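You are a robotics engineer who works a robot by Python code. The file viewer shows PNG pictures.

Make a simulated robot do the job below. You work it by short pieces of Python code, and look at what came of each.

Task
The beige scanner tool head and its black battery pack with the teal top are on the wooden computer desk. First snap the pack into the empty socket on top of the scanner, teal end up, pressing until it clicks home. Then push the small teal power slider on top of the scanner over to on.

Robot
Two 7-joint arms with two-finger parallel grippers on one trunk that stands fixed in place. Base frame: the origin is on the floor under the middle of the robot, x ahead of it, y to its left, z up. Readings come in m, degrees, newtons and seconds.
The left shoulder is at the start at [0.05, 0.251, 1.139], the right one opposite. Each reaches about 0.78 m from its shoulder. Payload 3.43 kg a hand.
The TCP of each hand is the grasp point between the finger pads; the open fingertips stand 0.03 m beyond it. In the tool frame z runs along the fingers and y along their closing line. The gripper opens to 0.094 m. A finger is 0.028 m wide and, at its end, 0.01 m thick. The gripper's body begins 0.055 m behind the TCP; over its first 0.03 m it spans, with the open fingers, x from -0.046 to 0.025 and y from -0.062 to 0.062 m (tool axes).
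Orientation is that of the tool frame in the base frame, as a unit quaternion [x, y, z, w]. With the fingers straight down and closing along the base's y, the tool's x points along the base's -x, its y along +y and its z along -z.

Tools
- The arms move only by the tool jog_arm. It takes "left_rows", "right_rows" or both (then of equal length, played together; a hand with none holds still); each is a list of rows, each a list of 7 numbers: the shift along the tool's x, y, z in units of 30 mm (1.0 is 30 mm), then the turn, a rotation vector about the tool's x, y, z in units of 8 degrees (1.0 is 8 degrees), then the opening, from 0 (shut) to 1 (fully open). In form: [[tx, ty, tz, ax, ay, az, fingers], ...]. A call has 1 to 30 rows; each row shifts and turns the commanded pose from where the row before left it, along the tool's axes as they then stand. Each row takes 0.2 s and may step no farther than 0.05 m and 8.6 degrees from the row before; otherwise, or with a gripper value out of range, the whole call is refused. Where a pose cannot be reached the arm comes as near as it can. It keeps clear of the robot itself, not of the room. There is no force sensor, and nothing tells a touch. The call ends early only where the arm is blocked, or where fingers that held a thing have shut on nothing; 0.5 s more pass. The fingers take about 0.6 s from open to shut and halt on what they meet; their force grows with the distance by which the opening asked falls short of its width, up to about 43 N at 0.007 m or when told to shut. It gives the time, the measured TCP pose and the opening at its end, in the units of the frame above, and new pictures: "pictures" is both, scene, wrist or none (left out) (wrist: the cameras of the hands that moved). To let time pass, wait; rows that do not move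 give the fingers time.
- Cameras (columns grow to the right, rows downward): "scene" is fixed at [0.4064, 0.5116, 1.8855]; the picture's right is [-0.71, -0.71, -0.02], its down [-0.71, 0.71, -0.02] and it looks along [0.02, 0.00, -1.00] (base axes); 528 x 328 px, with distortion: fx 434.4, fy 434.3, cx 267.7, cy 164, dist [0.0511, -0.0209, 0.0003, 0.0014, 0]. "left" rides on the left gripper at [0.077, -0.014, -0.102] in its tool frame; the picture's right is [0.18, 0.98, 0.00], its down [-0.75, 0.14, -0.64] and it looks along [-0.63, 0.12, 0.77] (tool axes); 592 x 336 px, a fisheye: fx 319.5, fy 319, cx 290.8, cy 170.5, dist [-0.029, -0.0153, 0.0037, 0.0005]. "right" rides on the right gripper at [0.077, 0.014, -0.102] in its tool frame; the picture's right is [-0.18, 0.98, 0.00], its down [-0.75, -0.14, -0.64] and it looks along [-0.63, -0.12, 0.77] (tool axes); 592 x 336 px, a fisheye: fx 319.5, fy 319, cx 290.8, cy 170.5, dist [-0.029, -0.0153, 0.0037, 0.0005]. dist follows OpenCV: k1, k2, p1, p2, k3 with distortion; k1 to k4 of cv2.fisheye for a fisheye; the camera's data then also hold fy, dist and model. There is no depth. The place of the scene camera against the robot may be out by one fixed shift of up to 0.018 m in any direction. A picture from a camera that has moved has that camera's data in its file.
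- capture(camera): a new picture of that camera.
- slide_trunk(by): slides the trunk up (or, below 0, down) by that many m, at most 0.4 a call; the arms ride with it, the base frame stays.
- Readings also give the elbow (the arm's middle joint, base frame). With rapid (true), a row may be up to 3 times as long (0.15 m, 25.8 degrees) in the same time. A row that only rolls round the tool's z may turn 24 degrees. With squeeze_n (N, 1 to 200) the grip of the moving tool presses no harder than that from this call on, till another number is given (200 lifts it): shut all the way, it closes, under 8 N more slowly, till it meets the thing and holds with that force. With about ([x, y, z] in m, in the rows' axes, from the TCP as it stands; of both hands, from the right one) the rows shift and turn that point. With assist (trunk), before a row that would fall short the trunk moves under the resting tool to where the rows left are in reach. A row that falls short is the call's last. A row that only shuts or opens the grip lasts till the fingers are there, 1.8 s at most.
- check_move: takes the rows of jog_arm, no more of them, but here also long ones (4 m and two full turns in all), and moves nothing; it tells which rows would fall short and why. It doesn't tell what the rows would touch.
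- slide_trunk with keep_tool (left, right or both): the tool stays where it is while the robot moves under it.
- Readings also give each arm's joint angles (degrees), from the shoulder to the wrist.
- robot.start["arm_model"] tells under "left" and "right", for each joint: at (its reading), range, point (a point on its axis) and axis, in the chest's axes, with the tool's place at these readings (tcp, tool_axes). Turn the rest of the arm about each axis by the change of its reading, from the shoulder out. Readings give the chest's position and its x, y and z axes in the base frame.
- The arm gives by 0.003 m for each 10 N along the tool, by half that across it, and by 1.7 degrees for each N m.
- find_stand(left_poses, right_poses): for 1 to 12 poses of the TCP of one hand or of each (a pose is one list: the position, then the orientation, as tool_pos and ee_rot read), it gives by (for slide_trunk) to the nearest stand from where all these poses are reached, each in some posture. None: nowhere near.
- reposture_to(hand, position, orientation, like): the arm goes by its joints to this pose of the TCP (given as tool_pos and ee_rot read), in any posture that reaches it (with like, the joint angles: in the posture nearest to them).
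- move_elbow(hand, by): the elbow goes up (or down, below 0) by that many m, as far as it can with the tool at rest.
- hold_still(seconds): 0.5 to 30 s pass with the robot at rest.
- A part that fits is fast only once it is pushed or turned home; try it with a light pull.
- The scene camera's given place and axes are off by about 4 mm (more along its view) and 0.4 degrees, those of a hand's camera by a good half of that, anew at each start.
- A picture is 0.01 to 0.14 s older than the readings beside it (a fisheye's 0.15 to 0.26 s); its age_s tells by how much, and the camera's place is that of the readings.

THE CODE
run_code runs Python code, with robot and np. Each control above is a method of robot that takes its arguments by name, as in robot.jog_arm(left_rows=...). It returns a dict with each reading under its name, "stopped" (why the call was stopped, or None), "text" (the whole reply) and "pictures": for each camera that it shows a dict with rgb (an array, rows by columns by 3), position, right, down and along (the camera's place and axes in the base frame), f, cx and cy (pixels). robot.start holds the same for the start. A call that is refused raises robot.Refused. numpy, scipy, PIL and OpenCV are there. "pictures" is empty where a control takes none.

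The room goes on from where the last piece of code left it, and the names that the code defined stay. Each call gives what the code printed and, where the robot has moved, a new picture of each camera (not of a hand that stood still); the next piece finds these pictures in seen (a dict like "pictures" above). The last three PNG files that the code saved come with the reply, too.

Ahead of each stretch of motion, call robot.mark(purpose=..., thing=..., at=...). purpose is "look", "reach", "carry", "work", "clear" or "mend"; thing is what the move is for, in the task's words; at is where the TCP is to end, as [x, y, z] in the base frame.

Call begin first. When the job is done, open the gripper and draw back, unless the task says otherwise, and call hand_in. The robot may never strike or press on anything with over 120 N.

Request:
begin()

```text
The code runs in /workdir/runs/start0.
t: 0.0
left_tool_pos: [0.3324, 0.3589, 1.0927]
left_ee_rot: [-0.001, 1.0, 0.0, 0.001]
left_grip_width: 0.094
left_joint angles: [-10.1, 115.6, 26.5, 118.3, 119.2, -90.5, 36.8]
left_elbow: [0.0899, 0.5167, 1.2695]
right_tool_pos: [0.3414, 0.0057, 1.1802]
right_ee_rot: [0.0, 1.0, 0.0, 0.0]
right_grip_width: 0.094
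right_joint angles: [120.3, 7.6, -80.2, 87.4, -59.7, 103.5, -93.9]
right_elbow: [0.3043, -0.2699, 1.2913]
trunk travel left (down, up): [-0.355, 0.077]
chest position: [-0.0005, -0.0002, 1.1387]
chest axes: [[1.0, 0.0002, 0.0], [-0.0002, 1.0, 0.0], [0.0, 0.0, 1.0]]
at 0 s; pictures: scene, right, left
```

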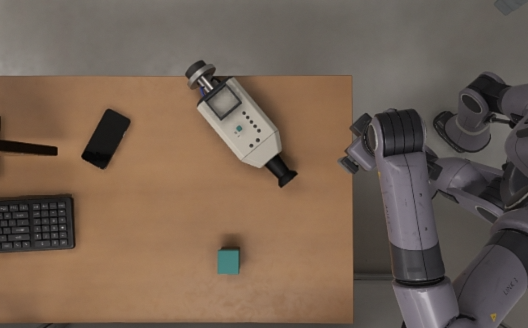

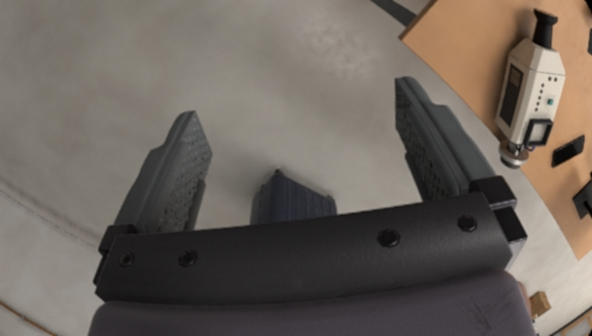

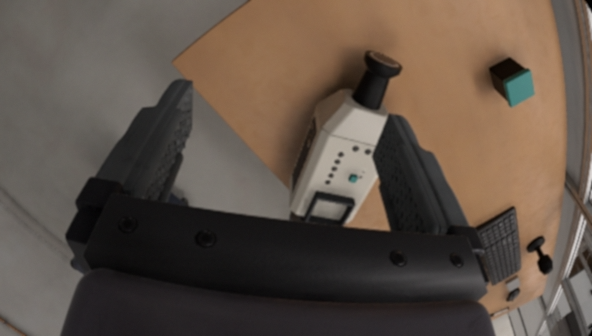

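```python
import cv2, json
from PIL import Image
S=robot.start
print(S.keys())
for k,v in S.items():
    if k not in('pictures',): print(k,v)
for c,p in S['pictures'].items():
    print(c,{k:v for k,v in p.items() if k!='rgb'},p['rgb'].shape)
def zoom(p,box,s,name):
    im=p['rgb'] if isinstance(p,dict) else p
    x0,y0,x1,y1=box
    c=cv2.resize(np.ascontiguousarray(im[y0:y1,x0:x1]),None,fx=s,fy=s,interpolation=cv2.INTER_CUBIC)
    Image.fromarray(c).save(name)
P0=S['pictures']
zoom(P0['scene'],(170,50,310,200),7,'a.png')
zoom(P0['left'],(270,40,420,240),5,'b.png')
zoom(P0['right'],(470,0,592,180),6,'c.png')
```

```text
dict_keys(['stopped', 'text', 't', 'left_tool_pos', 'left_ee_rot', 'left_grip_width', 'left_joint angles', 'left_elbow', 'right_tool_pos', 'right_ee_rot', 'right_grip_width', 'right_joint angles', 'right_elbow', 'trunk travel left (down, up)', 'chest position', 'chest axes', 'pictures', 'arm_model'])
stopped None
text t: 0.0
left_tool_pos: [0.3324, 0.3589, 1.0927]
left_ee_rot: [-0.001, 1.0, 0.0, 0.001]
left_grip_width: 0.094
left_joint angles: [-10.1, 115.6, 26.5, 118.3, 119.2, -90.5, 36.8]
left_elbow: [0.0899, 0.5167, 1.2695]
right_tool_pos: [0.3414, 0.0057, 1.1802]
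right_ee_rot: [0.0, 1.0, 0.0, 0.0]
right_grip_width: 0.094
right_joint angles: [120.3, 7.6, -80.2, 87.4, -59.7, 103.5, -93.9]
right_elbow: [0.3043, -0.2699, 1.2913]
trunk travel left (down, up): [-0.355, 0.077]
chest position: [-0.0005, -0.0002, 1.1387]
chest axes: [[1.0, 0.0002, 0.0], [-0.0002, 1.0, 0.0], [0.0, 0.0, 1.0]]
t 0.0
left_tool_pos [0.3324, 0.3589, 1.0927]
left_ee_rot [-0.001, 1.0, 0.0, 0.001]
left_grip_width 0.094
left_joint angles [-10.1, 115.6, 26.5, 118.3, 119.2, -90.5, 36.8]
left_elbow [0.0899, 0.5167, 1.2695]
right_tool_pos [0.3414, 0.0057, 1.1802]
right_ee_rot [0.0, 1.0, 0.0, 0.0]
right_grip_width 0.094
right_joint angles [120.3, 7.6, -80.2, 87.4, -59.7, 103.5, -93.9]
right_elbow [0.3043, -0.2699, 1.2913]
trunk travel left (down, up) [-0.355, 0.077]
chest position [-0.0005, -0.0002, 1.1387]
chest axes [[1.0, 0.0002, 0.0], [-0.0002, 1.0, 0.0], [0.0, 0.0, 1.0]]
arm_model {'left': {'at': [-10.08, 115.61, 26.53, 118.32, 119.22, -90.51, 36.79], 'range': [[-66.0, 170.0], [-23.0, 147.0], [-147.0, 147.0], [2.0, 144.0], [-164.0, 164.0], [-115.0, 115.0], [-172.0, 172.0]], 'point': [[0.05, 0.1867, 0.0], [0.05, 0.2511, 0.0], [0.0568, 0.3316, 0.038], [0.0915, 0.5156, 0.1315], [0.1758, 0.4746, 0.1421], [0.3328, 0.3575, 0.1439], [0.3328, 0.3575, 0.0889]], 'axis': [[0.0, -1.0, 0.0], [0.9846, 0.0, -0.175], [-0.0756, -0.9017, -0.4256], [0.2985, 0.3868, -0.8725], [-0.8016, 0.5978, -0.0093], [-0.5978, -0.8016, -0.0004], [-0.0005, -0.0002, 1.0]], 'slides': [False, False, False, False, False, False, False], 'tcp': [0.3329, 0.3575, -0.0461], 'tool_axes': [[-1.0, -0.0013, -0.0005], [-0.0013, 1.0, 0.0002], [0.0005, 0.0002, -1.0]]}, 'right': {'at': [120.3, 7.62, -80.25, 87.42, -59.75, 103.5, -93.87], 'range': [[-66.0, 170.0], [-23.0, 147.0], [-147.0, 147.0], [2.0, 144.0], [-164.0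, 164.0], [-115.0, 115.0], [-172.0, 172.0]], 'point': [[0.05, -0.1867, 0.0], [0.05, -0.2511, 0.0], [0.1264, -0.263, 0.0447], [0.3052, -0.2711, 0.1531], [0.3284, -0.1852, 0.1845], [0.3413, 0.0047, 0.2304], [0.3413, 0.0048, 0.1754]], 'axis': [[0.0, -1.0, 0.0], [0.5046, 0.0, -0.8634], [0.8557, -0.1327, 0.5001], [-0.5167, -0.1679, 0.8395], [0.0659, 0.9699, 0.2345], [-0.9977, 0.0679, -0.0004], [0.0005, 0.0012, -1.0]], 'slides': [False, False, False, False, False, False, False], 'tcp': [0.3413, 0.0049, 0.0404], 'tool_axes': [[-1.0, 0.0004, -0.0005], [0.0004, 1.0, 0.0012], [0.0005, 0.0012, -1.0]]}}
scene {'position': array([0.4064, 0.5116, 1.8855]), 'right': array([-0.7069, -0.7071, -0.0165]), 'down': array([-0.707 ,  0.7071, -0.0153]), 'along': array([ 2.250e-02,  9.000e-04, -9.997e-01]), 'f': 434.4, 'cx': 267.7, 'cy': 164.0, 'fy': 434.3, 'dist': array([ 0.0511, -0.0209,  0.0003,  0.0014,  0.    ]), 'model': 'radial', 'age_s': 0.043} (328, 528, 3)
right {'position': array([0.2657, 0.0191, 1.2816]), 'right': array([0.1827, 0.9832, 0.0021]), 'down': array([ 0.7528, -0.1412,  0.643 ]), 'along': array([ 0.6325, -0.1158, -0.7658]), 'f': 319.5, 'cx': 290.8, 'cy': 170.5, 'fy': 319.0, 'dist': array([-0.029 , -0.0153,  0.0037,  0.0005]), 'model': 'fisheye', 'age_s': 0.21} (336, 592, 3)
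left {'position': array([0.2564, 0.3433, 1.1946]), 'right': array([-0.1847,  0.9828, -0.0012]), 'down': array([0.7526, 0.1423, 0.643 ]), 'along': array([ 0.632 ,  0.1179, -0.7659]), 'f': 319.5, 'cx': 290.8, 'cy': 170.5, 'fy': 319.0, 'dist': array([-0.029 , -0.0153,  0.0037,  0.0005]), 'model': 'fisheye', 'age_s': 0.216} (336, 592, 3)
at 0 s; pictures: a.png, b.png, c.png
```

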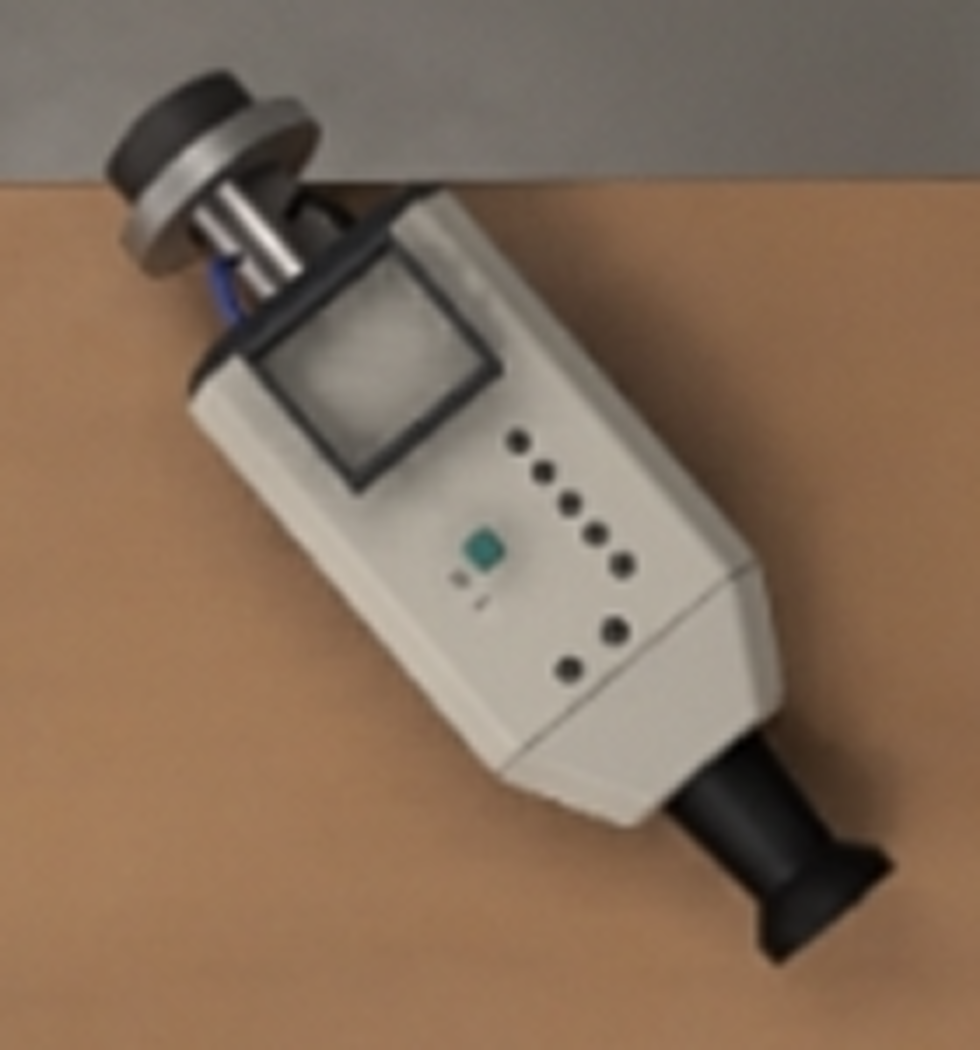

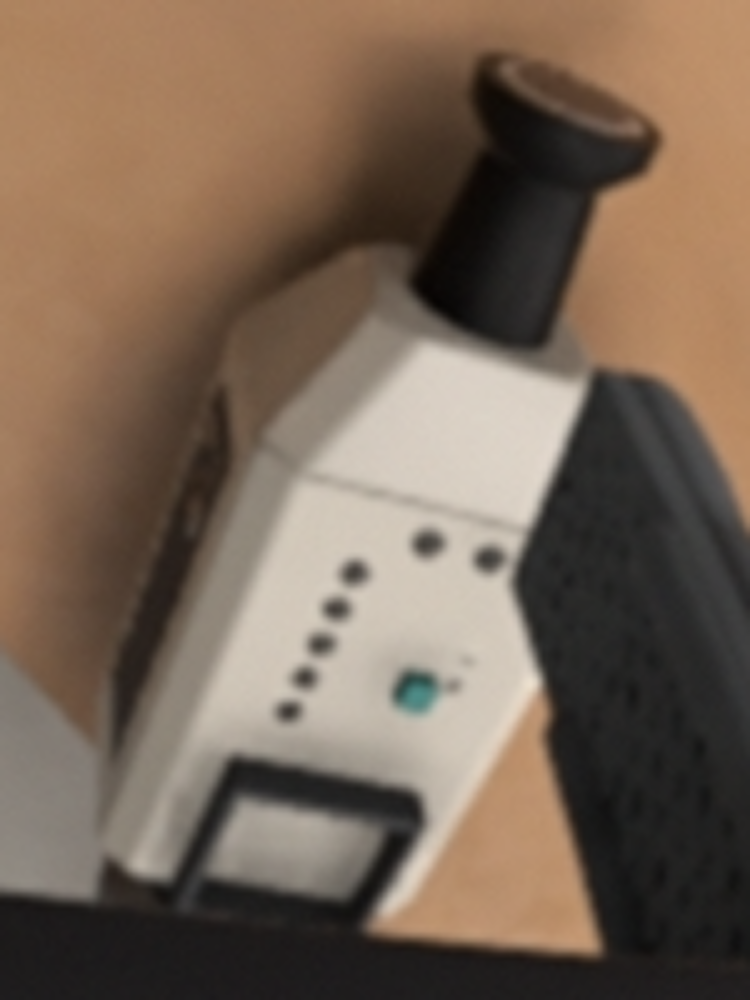

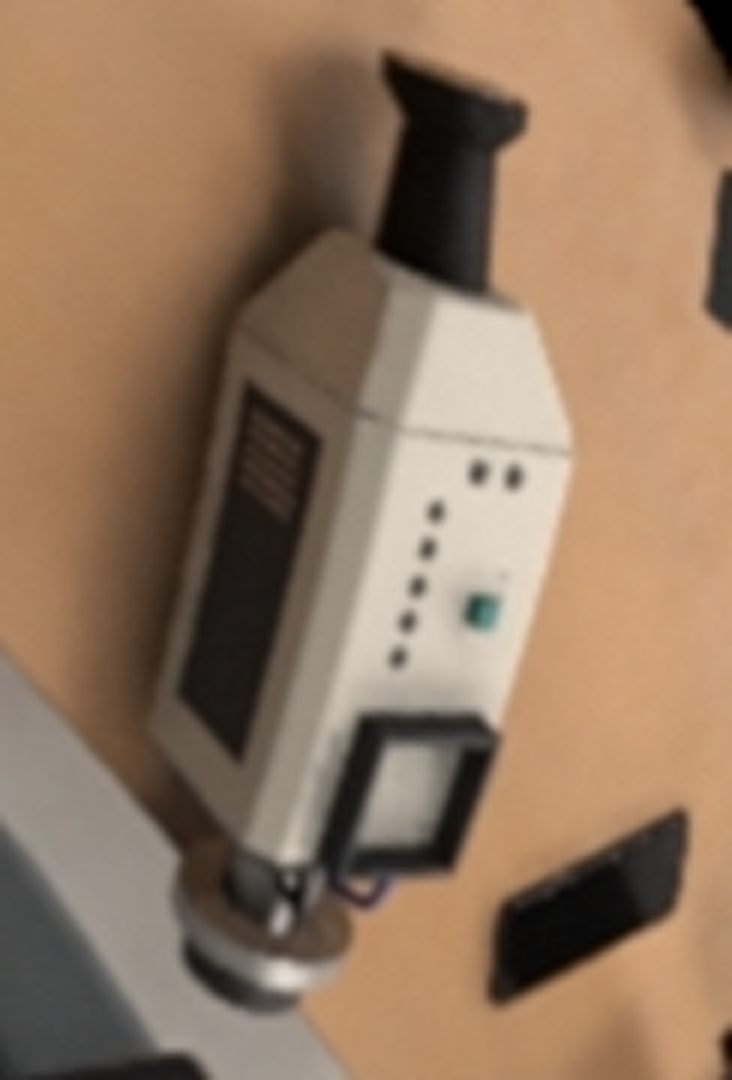

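```python
from scipy.spatial.transform import Rotation as Rot
from scipy.optimize import least_squares
np.set_printoptions(precision=4,suppress=True)
def Kd(p): return np.array([[p['f'],0,p['cx']],[0,p['fy'],p['cy']],[0,0,1.]]),np.array(p['dist'],float)
def Rc(p):
    M=np.array([p['right'],p['down'],p['along']]).T
    U,_,V=np.linalg.svd(M); return U@V
def ray(p,uv):
    K,D=Kd(p); a=np.array(uv,float).reshape(1,1,2)
    n=(cv2.fisheye.undistortPoints(a,K,D) if p['model']=='fisheye' else cv2.undistortPoints(a,K,D)).ravel()
    d=Rc(p)@np.array([n[0],n[1],1]); return np.array(p['position']),d/np.linalg.norm(d)
def proj(p,X):
    X=np.atleast_2d(X); K,D=Kd(p); c=(X-p['position'])@Rc(p)
    if p['model']=='fisheye':
        r=np.hypot(c[:,0],c[:,1]); t=np.arctan2(r,c[:,2]); td=t*(1+D[0]*t**2+D[1]*t**4+D[2]*t**6+D[3]*t**8)
        return np.c_[K[0,0]*td*c[:,0]/r+K[0,2],K[1,1]*td*c[:,1]/r+K[1,2]]
    return cv2.projectPoints(c.reshape(-1,1,3),np.zeros(3),np.zeros(3),K,D)[0].reshape(-1,2)
def tri(obs):
    A=np.zeros((3,3));b=np.zeros(3);rs=[ray(p,uv) for p,uv in obs]
    for o,d in rs:
        M=np.eye(3)-np.outer(d,d);A+=M;b+=M@o
    X=np.linalg.solve(A,b)
    return X,[round(float(np.linalg.norm(np.cross(X-o,d))),4) for o,d in rs]
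def onz(p,uv,z):
    o,d=ray(p,uv); return o+d*(z-o[2])/d[2]
def avgcap(cam,n=8):
    ims=[]
    for i in range(n):
        p=robot.capture(camera=cam)['pictures'][cam]; ims.append(p['rgb'].astype(float))
    p=dict(p); p['rgb']=np.mean(ims,0).round().astype(np.uint8); return p
A0={c:avgcap(c,6) for c in ['scene','left','right']}
def unz(x,y,box,s): return ((x+.5)/s-.5+box[0],(y+.5)/s-.5+box[1])
sc=lambda x,y:(A0['scene'],unz(x,y,(170,50),7))
le=lambda x,y:(A0['left'],unz(x,y,(270,40),5))
ri=lambda x,y:(A0['right'],unz(x,y,(470,0),6))
F={'d1':(sc(517,441),le(289,711),ri(398,657)),'d3':(sc(570,503),le(321,643),ri(417,585)),'d5':(sc(622,564),le(354,573),ri(436,512)),'e1':(sc(615,631),le(428,543),ri(479,472)),'e2':(sc(569,669),le(489,558),ri(514,477)),'sl':(sc(484,549),le(416,696),ri(486,612))}
for k,o in F.items(): print(k,tri(o),tri(o[1:]))
zoom(A0['scene'],(205,230,255,290),14,'a.png')
zoom(A0['left'],(475,45,550,120),12,'b.png')
zoom(A0['scene'],(190,70,270,150),12,'c.png')
```

```text
d1 (array([0.563 , 0.4614, 0.8364]), [0.0057, 0.0043, 0.0025]) (array([0.5611, 0.456 , 0.8414]), [0.0013, 0.0013])
d3 (array([0.5352, 0.4637, 0.8362]), [0.0058, 0.0042, 0.0027]) (array([0.534 , 0.4585, 0.8408]), [0.0012, 0.0012])
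d5 (array([0.5078, 0.4659, 0.8367]), [0.0061, 0.0043, 0.0027]) (array([0.5069, 0.4606, 0.8415]), [0.001, 0.001])
e1 (array([0.4932, 0.484 , 0.837 ]), [0.0062, 0.0046, 0.0026]) (array([0.4919, 0.4777, 0.8429]), [0.001, 0.001])
e2 (array([0.4955, 0.5042, 0.8359]), [0.0065, 0.0052, 0.0028]) (array([0.4935, 0.4965, 0.8431]), [0.0013, 0.0013])
sl (array([0.5438, 0.4959, 0.8433]), [0.0058, 0.005, 0.002]) (array([0.5406, 0.4886, 0.8502]), [0.001, 0.001])
at 0 s; pictures: a.png, b.png, c.png
```

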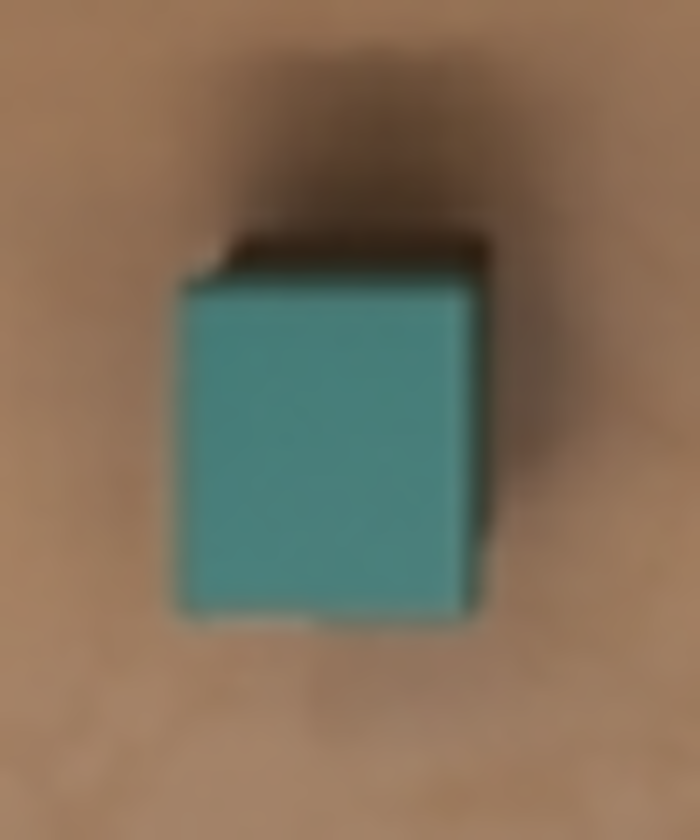

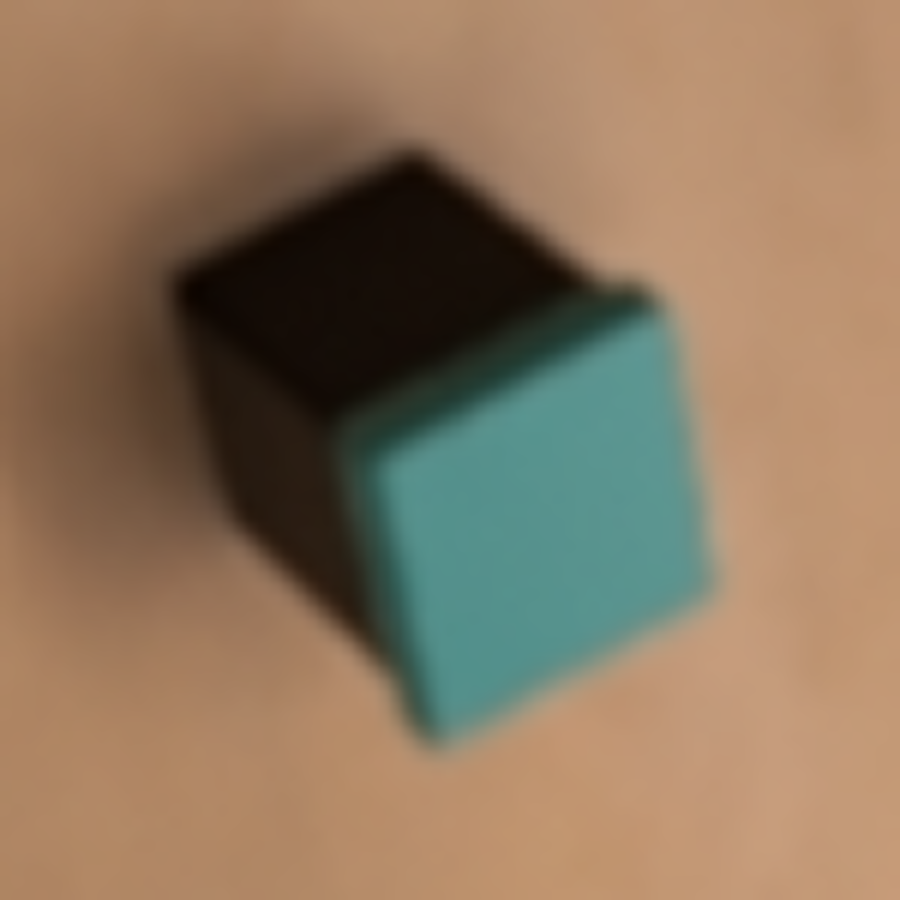

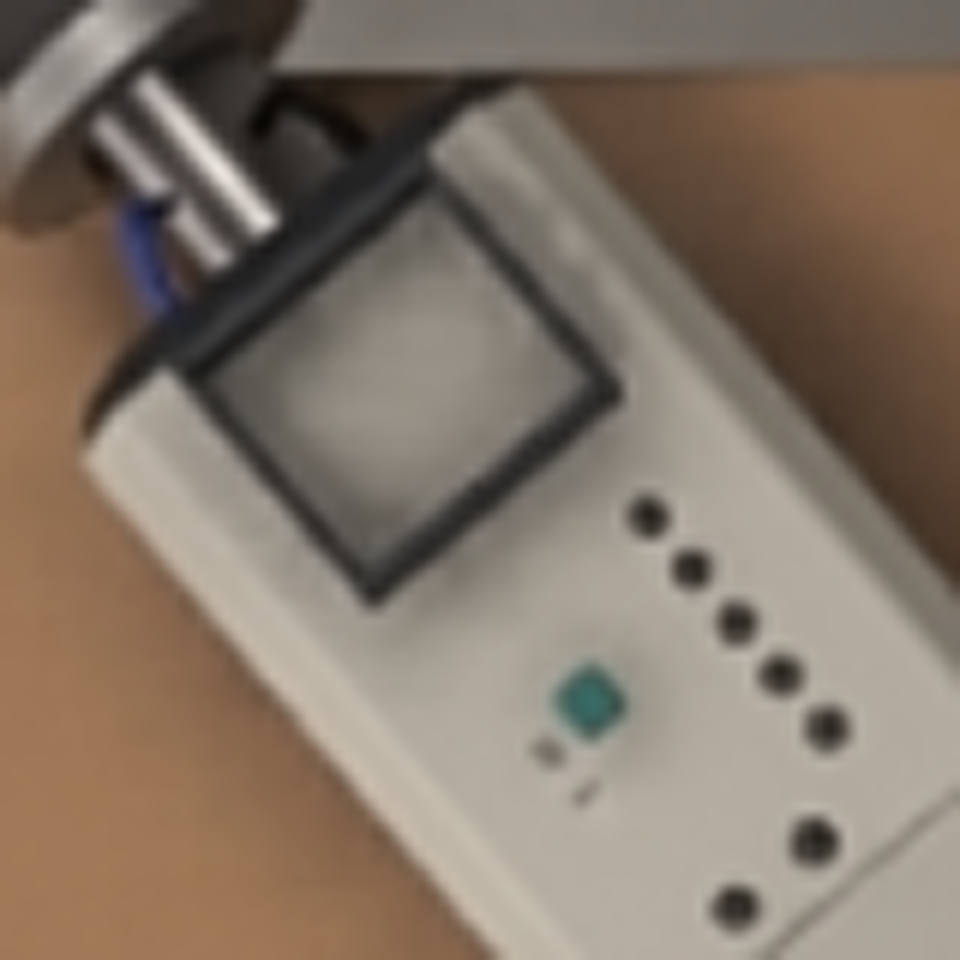

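```python
# scene offset relative to hand cameras
offs=[]
for k,o in F.items():
    X,_=tri(o[1:]); Y=onz(*o[0],X[2]); offs.append(X-Y)
print(np.array(offs)); off=np.mean(offs,0)
SC=dict(A0['scene']); SC['position']=SC['position']+off
s2=lambda x,y:(SC,unz(x,y,(205,230),14)); l2=lambda x,y:(A0['left'],unz(x,y,(475,45),12))
PK=[(s2(474,283),l2(380,465)),(s2(474,615),l2(668,308)),(s2(176,615),l2(718,592)),(s2(178,283),l2(445,752))]
T=[]
for o in PK:
    X,e=tri(o);T.append(X);print(X,e)
T=np.array(T);print(T.mean(0),[np.linalg.norm(T[i]-T[(i+1)%4]) for i in range(4)])
s3=lambda x,y:(SC,unz(x,y,(190,70),12))
SK=[(s3(620,388),le(234,787),ri(383,718)),(s3(370,605),le(423,822),ri(500,732)),(s3(175,378),ri(455,875)),(s3(428,162),ri(345,875))]
Q=[]
for o in SK:
    X,e=tri(o);Q.append(X);print(X,e)
Q=np.array(Q);print(Q.mean(0),[np.linalg.norm(Q[i]-Q[(i+1)%4]) for i in range(4)])
print('desk corner',tri([(SC,(352,75)),(A0['left'],(173,62)),(A0['right'],(401,39))]))
for z in (0.72,0.73,0.74,0.75): print(z,[onz(*l2(*q),z) for q in [(170,278),(413,147),(228,515)]])
```

```text
[[ 0.0022 -0.0102  0.    ]
 [ 0.0031 -0.0099 -0.    ]
 [ 0.0036 -0.0101  0.    ]
 [ 0.0033 -0.011   0.    ]
 [ 0.0029 -0.0125  0.    ]
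 [ 0.0011 -0.0121  0.    ]]
[0.338  0.7018 0.8047] [0.0038, 0.0038]
[0.2979 0.7433 0.8026] [0.0051, 0.0051]
[0.334  0.7816 0.7998] [0.0042, 0.0042]
[0.3742 0.7396 0.8027] [0.0031, 0.0031]
[0.336  0.7416 0.8024] [np.float64(0.05774939818472062), np.float64(0.05273059396394428), np.float64(0.05821788581759611), np.float64(0.05241084175675787)]
[0.5794 0.4426 0.8554] [0.0022, 0.0006, 0.0026]
[0.5861 0.5063 0.8557] [0.0007, 0.0018, 0.0014]
[0.645  0.5022 0.8594] [0.0007, 0.0007]
[0.6373 0.4381 0.8614] [0.0016, 0.0016]
[0.6119 0.4723 0.858 ] [np.float64(0.06407707776904659), np.float64(0.05920784980134321), np.float64(0.06464432269944158), np.float64(0.05839207121061621)]
desk corner (array([0.4453, 0.1867, 0.744 ]), [0.0058, 0.0063, 0.0006])
0.72 [array([0.3454, 0.7204, 0.72  ]), array([0.3085, 0.7564, 0.72  ]), array([0.3781, 0.7513, 0.72  ])]
0.73 [array([0.3435, 0.7124, 0.73  ]), array([0.3074, 0.7477, 0.73  ]), array([0.3755, 0.7427, 0.73  ])]
0.74 [array([0.3416, 0.7045, 0.74  ]), array([0.3063, 0.739 , 0.74  ]), array([0.373 , 0.7341, 0.74  ])]
0.75 [array([0.3398, 0.6966, 0.75  ]), array([0.3052, 0.7303, 0.75  ]), array([0.3704, 0.7255, 0.75  ])]
at 0 s; pictures: none, as the robot has not moved
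```

```python
from scipy.spatial.transform import Slerp
R0=Rot.from_quat([0,1,0,0])
def ori(yaw,lean): return Rot.from_euler('z',yaw,degrees=True)*Rot.from_euler('y',-lean,degrees=True)*R0
print(ori(0,20).as_matrix())
def rows_from(p,R,poses):
    rows=[]
    for q,Q_,g in poses:
        d=R.inv().apply(np.array(q)-p)/0.03; a=np.degrees((R.inv()*Q_).as_rotvec())/8
        rows.append([*map(float,d),*map(float,a),float(g)]); p=np.array(q);R=Q_
    return rows
def line(p,R,q,Q_,g,step=0.03,ang=7,n=None,ease=False):
    p=np.array(p);q=np.array(q)
    if n is None: n=int(max(1,np.ceil(np.linalg.norm(q-p)/step),np.ceil(np.degrees((R.inv()*Q_).magnitude())/ang)))
    s=Slerp([0,1],Rot.concatenate([R,Q_])); ts=np.arange(1,n+1)/n
    if ease: ts=0.5*ts+0.5*(3*ts**2-2*ts**3)
    return [(p+(q-p)*t,s(min(t,1)),g) for t in ts]
def pose(r): return np.array(r['left_tool_pos']),Rot.from_quat(r['left_ee_rot'])
p,R=pose(S)
for lean in (0,20):
    W=[([0.336,0.74,0.90],ori(44,lean),1),([0.336,0.74,0.805],ori(44,lean),1),([0.336,0.74,0.95],ori(44,lean),1),([0.612,0.472,0.97],ori(-6,lean),1),([0.612,0.472,0.89],ori(-6,lean),1)]
    print(lean,robot.check_move(left_rows=rows_from(p,R,W))['text'])
```

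```text
[[-0.9397  0.      0.342 ]
 [ 0.      1.      0.    ]
 [-0.342   0.     -0.9397]]
0 left hand would fall short: row 4, 5 (row 4: the arm is stretched; short by 0.044 m and 6.0 degrees; no clear posture reaches the last pose from here; it does with the tool turned by [19.0, -23.0, 0.0] degrees about the base axes; with assist the robot looks for a place from which the rows are in reach)
20 every row is in reach
at 0 s; pictures: scene
```

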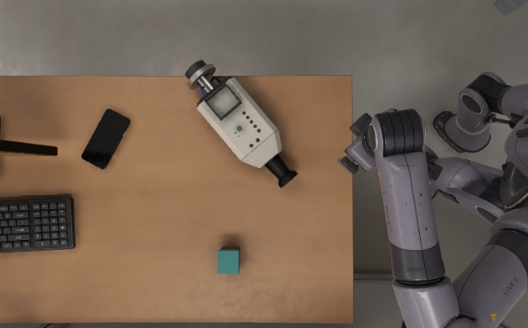

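```python
Rg=ori(44,20); G=np.array([0.336,0.741,0.807]); pre=G-0.085*Rg.apply([0,0,1])
robot.mark(purpose='reach',thing='battery pack',at=G.tolist())
r=robot.jog_arm(left_rows=rows_from(p,R,line(p,R,pre,Rg,1,step=0.033,ease=True)))
print(pre,r['text'])
A1=avgcap('left',6); r1=r
print({k:v for k,v in A1.items() if k!='rgb'})
zoom(A1,(180,0,420,220),4,'a.png')
print(proj(A1,T))
```

```text
[0.3151 0.7208 0.8869] t: 3.1
left_tool_pos: [0.3159, 0.7186, 0.8888]
left_ee_rot: [-0.369, 0.914, 0.064, 0.159]
left_grip_width: 0.094
left_joint angles: [-20.6, 65.1, 38.9, 77.2, 57.9, -80.7, 16.3]
left_elbow: [0.0234, 0.5247, 1.0268]
right_tool_pos: [0.3415, 0.0056, 1.1802]
right_ee_rot: [0.0, 1.0, 0.0, 0.0]
right_grip_width: 0.094
right_joint angles: [120.3, 7.6, -80.2, 87.4, -59.7, 103.5, -93.9]
right_elbow: [0.3043, -0.2699, 1.2913]
left joints allow a turn about the tool's z of: [190.0, -230.0]
trunk travel left (down, up): [-0.355, 0.077]
chest position: [-0.0005, -0.0003, 1.1385]
chest axes: [[1.0, 0.0, 0.0], [0.0, 1.0, 0.0001], [0.0, -0.0001, 1.0]]
{'position': array([0.2489, 0.6336, 0.9583]), 'right': array([-0.807 ,  0.5872, -0.0626]), 'down': array([0.2558, 0.4432, 0.8591]), 'along': array([ 0.5322,  0.6773, -0.5078]), 'f': 319.5, 'cx': 290.8, 'cy': 170.5, 'fy': 319.0, 'dist': array([-0.029 , -0.0153,  0.0037,  0.0005]), 'model': 'fisheye', 'age_s': 0.198}
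[[252.4369  34.5249]
 [348.447   49.8671]
 [329.7275 103.0838]
 [249.2013  92.6486]]
at 3 s; pictures: scene, left, a.png
```

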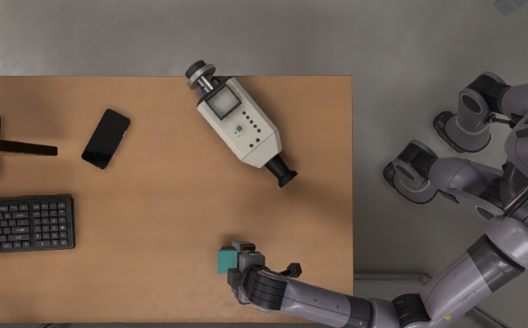

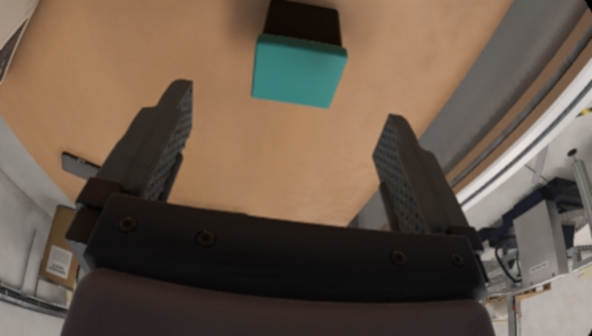

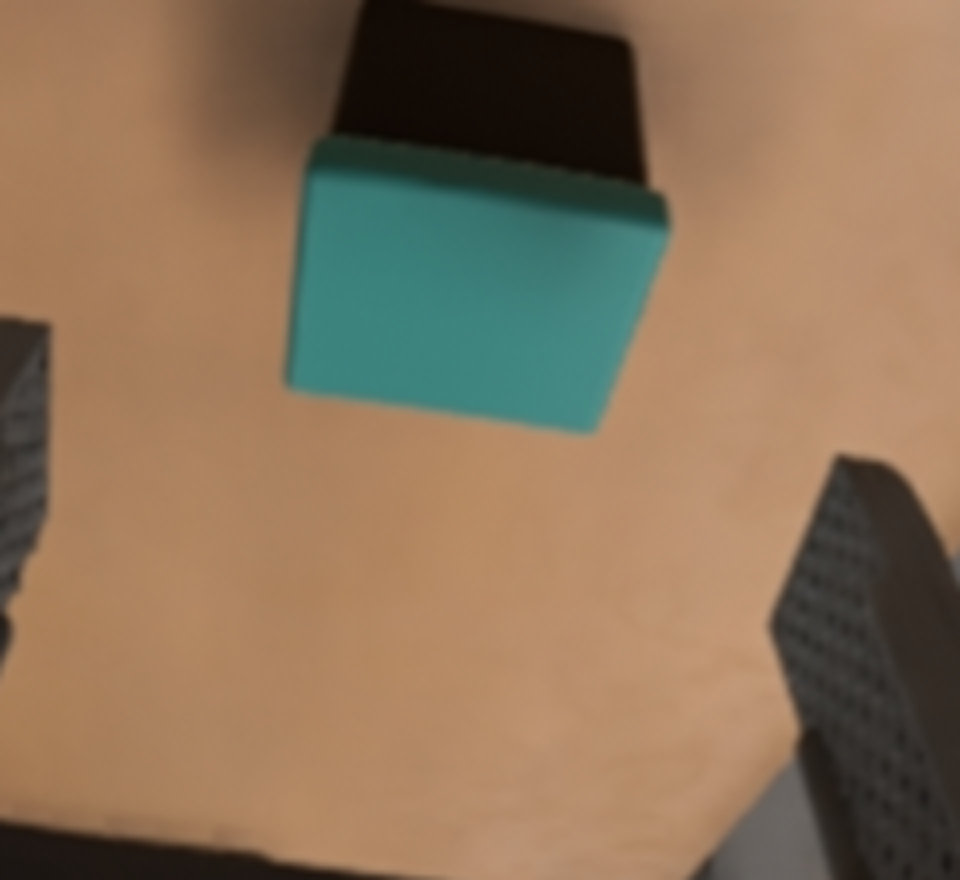

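```python
rr=robot.capture(camera='left'); print(rr['text'])
l3=lambda x,y:(A1,unz(x,y,(180,0),4))
# pack frame: u along tool heading, v to the left
def packpts(x):
    cx,cy,zt,yaw,a,b,t,m,h=x
    Rz=Rot.from_euler('z',yaw,degrees=True)
    f=lambda u,v,w: Rz.apply([u,v,w])+[cx,cy,zt]
    D={}
    for n,(su,sv) in {'nr':(-1,-1),'nl':(-1,1),'fl':(1,1),'fr':(1,-1)}.items():
        D['t'+n]=f(su*a/2,sv*b/2,0);D['c'+n]=f(su*a/2,sv*b/2,-t);D['b'+n]=f(su*(a/2-m),sv*(b/2-m),-h)
    return D
obs=[('tnr',l3(308,168)),('tnl',l3(671,229)),('tfl',l3(596,435)),('tfr',l3(286,388)),('cnr',l3(317,135)),('cnl',l3(665,193)),('bnl',l3(632,38)),
('tnr',l2(380,465)),('tnl',l2(668,308)),('tfl',l2(718,592)),('tfr',l2(445,752)),('bnr',l2(170,278)),('bnl',l2(413,147)),('bfr',l2(228,515))]
def res(x):
    D=packpts(x); return np.concatenate([proj(p_,D[k])[0]-uv for k,(p_,uv) in obs])
s=least_squares(res,[0.336,0.741,0.803,44,0.052,0.058,0.008,0.002,0.065],x_scale=[.001]*3+[1]+[.001]*5)
print(s.x,s.fun.round(1)); PKX=s.x
```

```text
taken
[ 0.343   0.7515  0.794  45.0093  0.0516  0.0588  0.0095  0.003   0.069 ] [ 0.2 -0.2  0.1 -0.3 -0.3 -1.1  0.3 -1.   0.  -0.2  0.7  0.1 -0.6 -1.1
  0.6  1.4  1.4  1.   1.1  1.4  0.2  1.5 -0.1  0.6  0.6  0.5  0.5  0.7]
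at 3 s; pictures: none, as the robot has not moved
```

```python
from scipy.ndimage import map_coordinates
def edge_pts(p,A,B,n=12,w=3.0,t0=0.15,t1=0.85,minc=6):
    im=p['rgb'].astype(float); ts=np.linspace(t0,t1,n); X=A+np.outer(ts,B-A)
    uv=proj(p,X); uv2=proj(p,X+(B-A)*1e-3); d=uv2-uv; d/=np.linalg.norm(d,axis=1)[:,None]; nn=np.c_[-d[:,1],d[:,0]]
    out=[]; ss=np.arange(-w-.6,w+.61,0.1)
    for a,b in zip(uv,nn):
        if not(2<a[0]<im.shape[1]-3 and 1<a[1]<im.shape[0]-3): continue
        q=a+np.outer(ss,b); pr=np.array([map_coordinates(im[...,c],[q[:,1],q[:,0]],order=1,mode='nearest') for c in range(3)]).T
        g=np.linalg.norm(pr[12:]-pr[:-12],axis=1); s_=ss[6:-6]; i=g.argmax()
        if g[i]<minc or i in(0,len(g)-1): continue
        lo=i;hi=i
        while lo>0 and g[lo-1]>0.6*g[i]: lo-=1
        while hi<len(g)-1 and g[hi+1]>0.6*g[i]: hi+=1
        ww=g[lo:hi+1]-0.6*g[i]; out.append(a+b*(ww@s_[lo:hi+1])/ww.sum())
    return np.array(out)
def nrm(p,uv):
    K,D=Kd(p); a=np.array(uv,float).reshape(-1,1,2)
    n=(cv2.fisheye.undistortPoints(a,K,D) if p['model']=='fisheye' else cv2.undistortPoints(a,K,D)).reshape(-1,2)
    n=np.c_[n,np.ones(len(n))]; return n/np.linalg.norm(n,axis=1)[:,None]
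def refine_quad(p,uvs,w=2.5):
    X=[ray(p,u)[0]+ray(p,u)[1] for u in uvs]; L=[]
    for i in range(4):
        e=edge_pts(p,X[i],X[(i+1)%4],n=20,w=w); L.append(np.linalg.svd(nrm(p,e))[2][-1])
    out=[]
    for i in range(4):
        d=np.cross(L[i-1],L[i]); d*=np.sign(d[2]); out.append(proj(p,p['position']+Rc(p)@d)[0])
    return np.array(out)
qs=refine_quad(A0['scene'],[s2(*q)[1] for q in [(474,283),(474,615),(176,615),(178,283)]])
q0=refine_quad(A0['left'],[l2(*q)[1] for q in [(380,465),(668,308),(718,592),(445,752)]],w=1.8)
q1=refine_quad(A1,[l3(*q)[1] for q in [(308,168),(671,229),(596,435),(286,388)]])
print(qs,q0,q1)
def adj(p,m,dp=np.zeros(3)):
    q=dict(p); R_=Rc(p); R2=R_@Rot.from_rotvec(np.radians(m[3:])).as_matrix()
    q['position']=p['position']+R_@m[:3]+dp; q['right'],q['down'],q['along']=R2.T; return q
names=['tnr','tnl','tfl','tfr']
X0=np.array([tri(o[1:])[0] for o in F.values()])
def unpack(x): return x[:9],x[9:15],x[15:21],x[21:27],x[27:36].reshape(3,3),x[36:].reshape(-1,3)
def res(x):
    pk,ms,ml,mr,dp,X=unpack(x); D=packpts(pk)
    cs=adj(A0['scene'],ms);c0=adj(A0['left'],ml,dp[0]);c1=adj(A1,ml,dp[1]);cr=adj(A0['right'],mr,dp[2])
    top=np.array([D[n] for n in names]); o=[]
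    for c,q,sg in((cs,qs,.2),(c0,q0,.3),(c1,q1,.3)): o.append((proj(c,top)-q).ravel()/sg)
    for k,(p_,uv) in obs:
        if k[0]!='t': o.append((proj(c1 if p_ is A1 else c0,D[k])[0]-uv)/0.8)
    for j,c in enumerate((cs,c0,cr)): o.append((proj(c,X)-np.array([f[j][1] for f in F.values()])).ravel()/0.4)
    o+= [ms[:3]/0.009,ms[3:]/0.35,ml[:3]/0.002,ml[3:]/0.25,mr[:3]/0.002,mr[3:]/0.25,dp.ravel()/0.0012]
    return np.concatenate(o)
x0=np.r_[PKX,np.zeros(27),X0.ravel()]
s=least_squares(res,x0,x_scale='jac')
for a in unpack(s.x): print(a)
print(s.cost,np.sqrt(np.diag(np.linalg.inv(s.jac.T@s.jac)))[:9]); BA0=unpack(s.x)
```

```text
[[238.1345 249.9424]
 [237.5521 274.032 ]
 [216.9972 273.1821]
 [217.2969 249.9948]] [[505.5637  83.0468]
 [530.2514  69.5734]
 [534.1527  94.0425]
 [511.1741 106.9873]] [[255.2595  41.6961]
 [347.4291  57.5841]
 [328.2844 108.495 ]
 [250.2735  96.9683]]
[ 0.3385  0.7474  0.7997 44.9566  0.0508  0.0578  0.01    0.0027  0.0653]
[-0.0015 -0.0053  0.0122  0.2304 -0.088  -0.3212]
[ 0.0011 -0.0001 -0.0018  0.0341  0.1397  0.0796]
[-0.0008 -0.0003  0.0006  0.003  -0.183  -0.0632]
[[-0.0003  0.0006  0.001 ]
 [ 0.0002 -0.0003 -0.0006]
 [-0.     -0.0003 -0.0002]]
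[[0.5683 0.4623 0.8309]
 [0.5403 0.4646 0.8306]
 [0.5127 0.4668 0.831 ]
 [0.4977 0.4848 0.8317]
 [0.4998 0.5049 0.8311]
 [0.5485 0.4966 0.8386]]
14.377302221921441 [0.0018 0.0025 0.0026 0.2387 0.0004 0.0005 0.0007 0.0004 0.0011]
at 3 s; pictures: none, as the robot has not moved
```

```python
Rg2=ori(45,20); G=np.array([0.3385,0.7474,0.795])-0.006*Rg2.apply([0,0,1])
robot.mark(purpose='reach',thing='battery pack',at=G.tolist())
p,R=pose(r1)
r=robot.jog_arm(left_rows=rows_from(p,R,line(p,R,G,Rg2,0.9,n=5,ease=True)))
print(G,Rg2.as_quat(),r['text'])
A2=avgcap('left',6); r2=r
print({k:v for k,v in A2.items() if k!='rgb'})
zoom(A2,(160,0,440,260),4,'a.png')
D=packpts(BA0[0]);print(proj(adj(A2,BA0[2]),np.array([D[n] for n in names])))
```

```text
[0.337  0.7459 0.8006] [-0.3769  0.9098  0.0665  0.1604] t: 4.6
left_tool_pos: [0.3348, 0.7467, 0.7995]
left_ee_rot: [-0.376, 0.91, 0.066, 0.161]
left_grip_width: 0.0849
left_joint angles: [-0.1, 63.2, 14.0, 56.2, 57.0, -66.1, 9.8]
left_elbow: [0.0685, 0.5211, 1.0092]
right_tool_pos: [0.3414, 0.0056, 1.1802]
right_ee_rot: [0.0, 1.0, 0.0, 0.0]
right_grip_width: 0.094
right_joint angles: [120.3, 7.6, -80.2, 87.4, -59.7, 103.5, -93.9]
right_elbow: [0.3043, -0.2699, 1.2913]
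left joints allow a turn about the tool's z of: [180.0, -220.0]
trunk travel left (down, up): [-0.355, 0.077]
chest position: [-0.0005, -0.0002, 1.1385]
chest axes: [[1.0, 0.0, 0.0], [0.0, 1.0, 0.0], [0.0, 0.0, 1.0]]
{'position': array([0.2708, 0.6614, 0.8692]), 'right': array([-0.8178,  0.5721, -0.0632]), 'down': array([0.2453, 0.4459, 0.8608]), 'along': array([ 0.5206,  0.6885, -0.505 ]), 'f': 319.5, 'cx': 290.8, 'cy': 170.5, 'fy': 319.0, 'dist': array([-0.029 , -0.0153,  0.0037,  0.0005]), 'model': 'fisheye', 'age_s': 0.205}
[[212.1509 108.9444]
 [372.1657 134.6068]
 [332.7479 194.2526]
 [215.379  178.0542]]
at 5 s; pictures: scene, left, a.png
```

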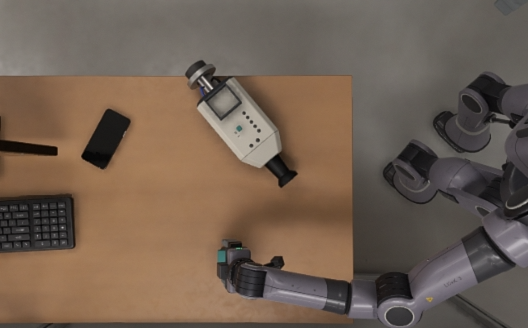

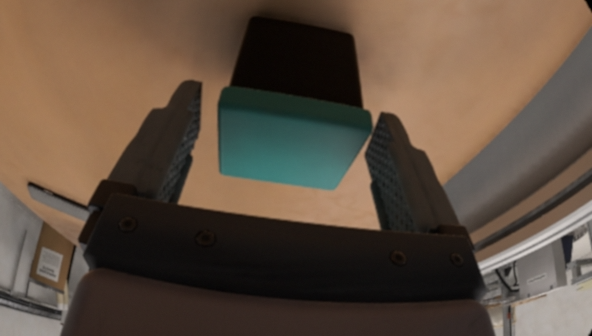

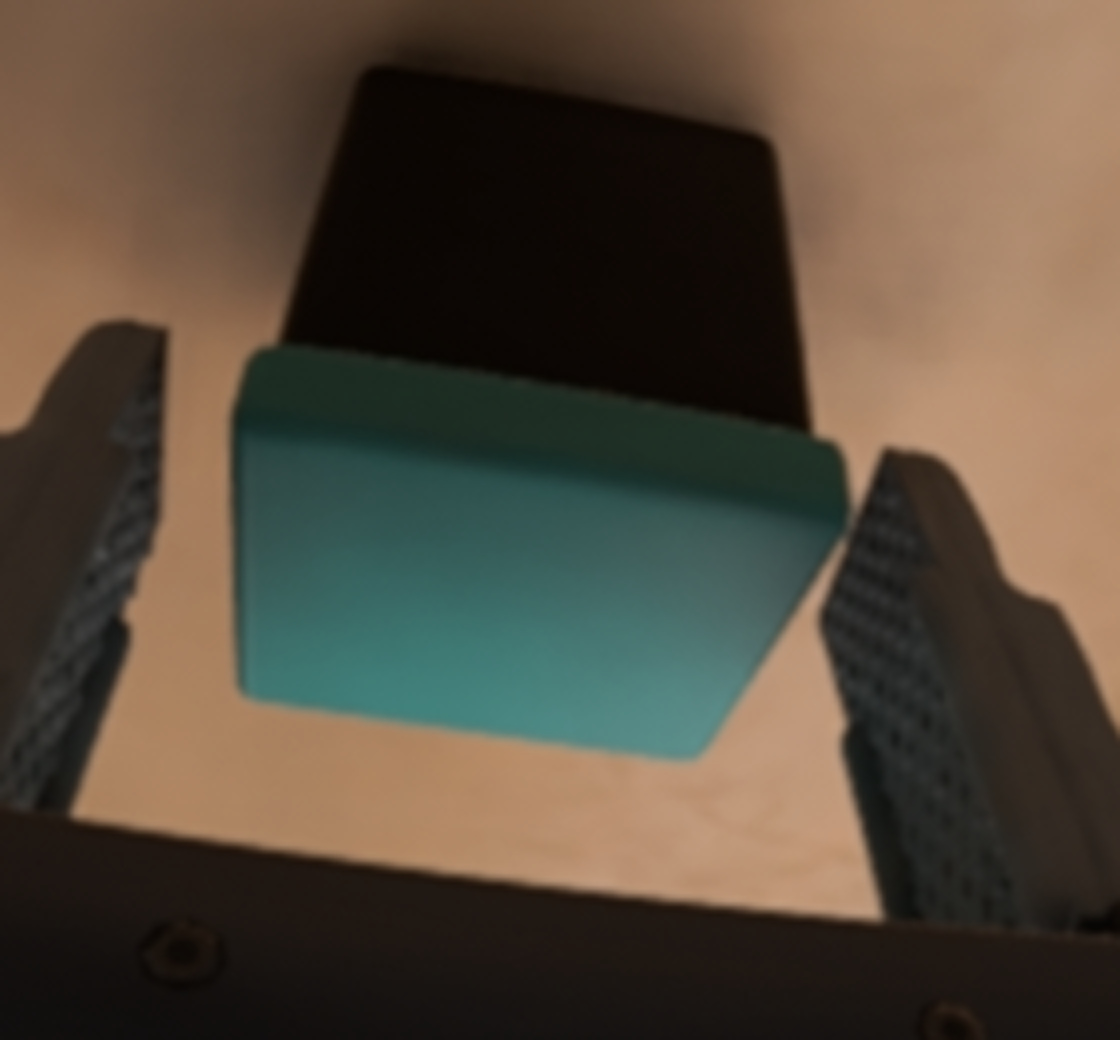

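```python
l4=lambda x,y:(A2,unz(x,y,(160,0),4))
def edge2(p,a,b,n=20,w=2.5,t0=.12,t1=.88,minc=5):
    A=sum(ray(p,a));B=sum(ray(p,b)); return edge_pts(p,A,B,n=n,w=w,t0=t0,t1=t1,minc=minc)
def eres(c,A,B,N):
    R_=Rc(c); a=(A-c['position'])@R_; b=(B-c['position'])@R_; n=np.cross(a,b); n/=np.linalg.norm(n); return N@n*c['f']
def mk(f,lst,**k):
    o=[]
    for a,b,u,v in lst:
        p_=f(*u)[0]; e=edge2(p_,f(*u)[1],f(*v)[1],**k); o.append((a,b,nrm(p_,e)))
    return o
E2=mk(l4,[('tnr','tnl',(235,418),(848,532)),('tnl','tfl',(848,532),(698,762)),('tfl','tfr',(698,762),(240,695)),('tfr','tnr',(240,695),(231,418)),('cnr','cnl',(255,343),(840,438)),('bnr','bnl',(365,62),(772,135)),('bnr','unr',(362,68),(280,342)),('bnl','unl',(774,140),(813,432))],w=3)
E1=mk(l3,[('tnr','tnl',(308,168),(671,229)),('tnl','tfl',(671,229),(596,435)),('tfl','tfr',(596,435),(286,388)),('tfr','tnr',(286,388),(306,168)),('cnr','cnl',(317,133),(665,192)),('bnr','bnl',(450,6),(632,38)),('bnr','unr',(362,5),(331,130)),('bnl','unl',(633,42),(649,185))])
E0=mk(l2,[('tnr','tnl',(380,465),(668,308)),('tnl','tfl',(668,308),(718,592)),('tfl','tfr',(718,592),(445,752)),('tfr','tnr',(445,752),(380,465)),('bnr','bnl',(170,278),(413,147)),('bnr','bfr',(170,278),(228,515)),('bnl','unl',(413,147),(595,283)),('bfr','ufr',(228,515),(392,680))],w=1.8)
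_pp=packpts
def packpts2(x):
    D=_pp(x)
    for n in('nr','nl','fl','fr'): D['u'+n]=D['b'+n]+[0,0,x[8]-x[6]]
    return D
def unpack(x): return x[:9],x[9:15],x[15:21],x[21:27],x[27:39].reshape(4,3),x[39:].reshape(-1,3)
def res(x):
    pk,ms,ml,mr,dp,X=unpack(x); D=packpts2(pk)
    cs=adj(A0['scene'],ms);c0=adj(A0['left'],ml,dp[0]);c1=adj(A1,ml,dp[1]);cr=adj(A0['right'],mr,dp[2]);c2=adj(A2,ml,dp[3])
    o=[(proj(cs,np.array([D[n] for n in names]))-qs).ravel()/.3]
    for c,E in((c0,E0),(c1,E1),(c2,E2)):
        for a,b,N in E: o.append(eres(c,D[a],D[b],N)/(0.4*np.sqrt(len(N)/2)))
    for j,c in enumerate((cs,c0,cr)): o.append((proj(c,X)-np.array([f[j][1] for f in F.values()])).ravel()/0.4)
    o+= [ms[:3]/0.009,ms[3:]/0.35,ml[:3]/0.002,ml[3:]/0.25,mr[:3]/0.002,mr[3:]/0.25,dp.ravel()/0.001]
    return np.concatenate(o)
s=least_squares(res,np.r_[BA0[0],np.zeros(30),X0.ravel()],x_scale='jac')
for a in unpack(s.x): print(a)
print(s.cost); BA1=unpack(s.x)
p,R=pose(r2); pk=BA1[0]
print('cap centre in tool',R.inv().apply(pk[:3]-[0,0,pk[6]/2]-p-BA1[4][3]))
# fingertip corners in the tool frame
c2=adj(A2,BA1[2])
for uv,sg in(((168,330),-1),((160,515),-1),((887,448),1),((820,618),1)):
    o,d=ray(c2,l4(*uv)[1]); o=R.inv().apply(o-p); d=R.inv().apply(d); print(o+d*(0.03-o[2])/d[2], o+d*(sg*0.0849/2-o[1])/d[1])
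```

```text
[ 0.3398  0.7495  0.7974 44.9082  0.0507  0.0581  0.0114  0.0023  0.0656]
[-0.0025 -0.0057  0.0095  0.219  -0.0917 -0.1136]
[ 0.0006 -0.0002 -0.0013 -0.104   0.2411  0.0521]
[-0.0009 -0.0001  0.0007 -0.0311 -0.2072 -0.0464]
[[-0.0003  0.0002  0.0006]
 [ 0.      0.0004 -0.0013]
 [ 0.     -0.0002 -0.0001]
 [ 0.0002 -0.0003  0.001 ]]
[[0.5693 0.4624 0.8306]
 [0.5413 0.4648 0.8303]
 [0.5137 0.467  0.8307]
 [0.4987 0.4851 0.8313]
 [0.5009 0.5052 0.8305]
 [0.5496 0.4969 0.8382]]
20.119925348293904
cap centre in tool [-0.0023 -0.0012  0.0102]
[ 0.0119 -0.0436  0.03  ] [ 0.0146 -0.0425  0.0246]
[-0.0139 -0.0436  0.03  ] [-0.0103 -0.0425  0.0247]
[0.0123 0.043  0.03  ] [0.0129 0.0425 0.0287]
[-0.0144  0.0431  0.03  ] [-0.0134  0.0425  0.0286]
at 5 s; pictures: none, as the robot has not moved
```

```python
r=robot.jog_arm(left_rows=[[-0.05,-0.03,0.07,0,0,0,0.75],[0,0,0,0,0,0,0]])
print(r['text']); r3=r
A3=avgcap('left',6); zoom(A3,(160,0,440,260),4,'a.png')
```

```text
t: 6.0
left_tool_pos: [0.3385, 0.748, 0.7969]
left_ee_rot: [-0.377, 0.909, 0.068, 0.164]
left_grip_width: 0.0635
left_joint angles: [0.4, 62.9, 13.7, 55.9, 56.6, -65.5, 9.7]
left_elbow: [0.0698, 0.5189, 1.0107]
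right_tool_pos: [0.3414, 0.0057, 1.1802]
right_ee_rot: [0.0, 1.0, 0.0, 0.0]
right_grip_width: 0.094
right_joint angles: [120.3, 7.6, -80.2, 87.4, -59.7, 103.5, -93.9]
right_elbow: [0.3043, -0.2699, 1.2913]
left joints allow a turn about the tool's z of: [180.0, -220.0]
trunk travel left (down, up): [-0.355, 0.077]
chest position: [-0.0005, -0.0002, 1.1385]
chest axes: [[1.0, 0.0, 0.0], [0.0, 1.0, 0.0], [0.0, 0.0, 1.0]]
at 6 s; pictures: scene, left, a.png
```

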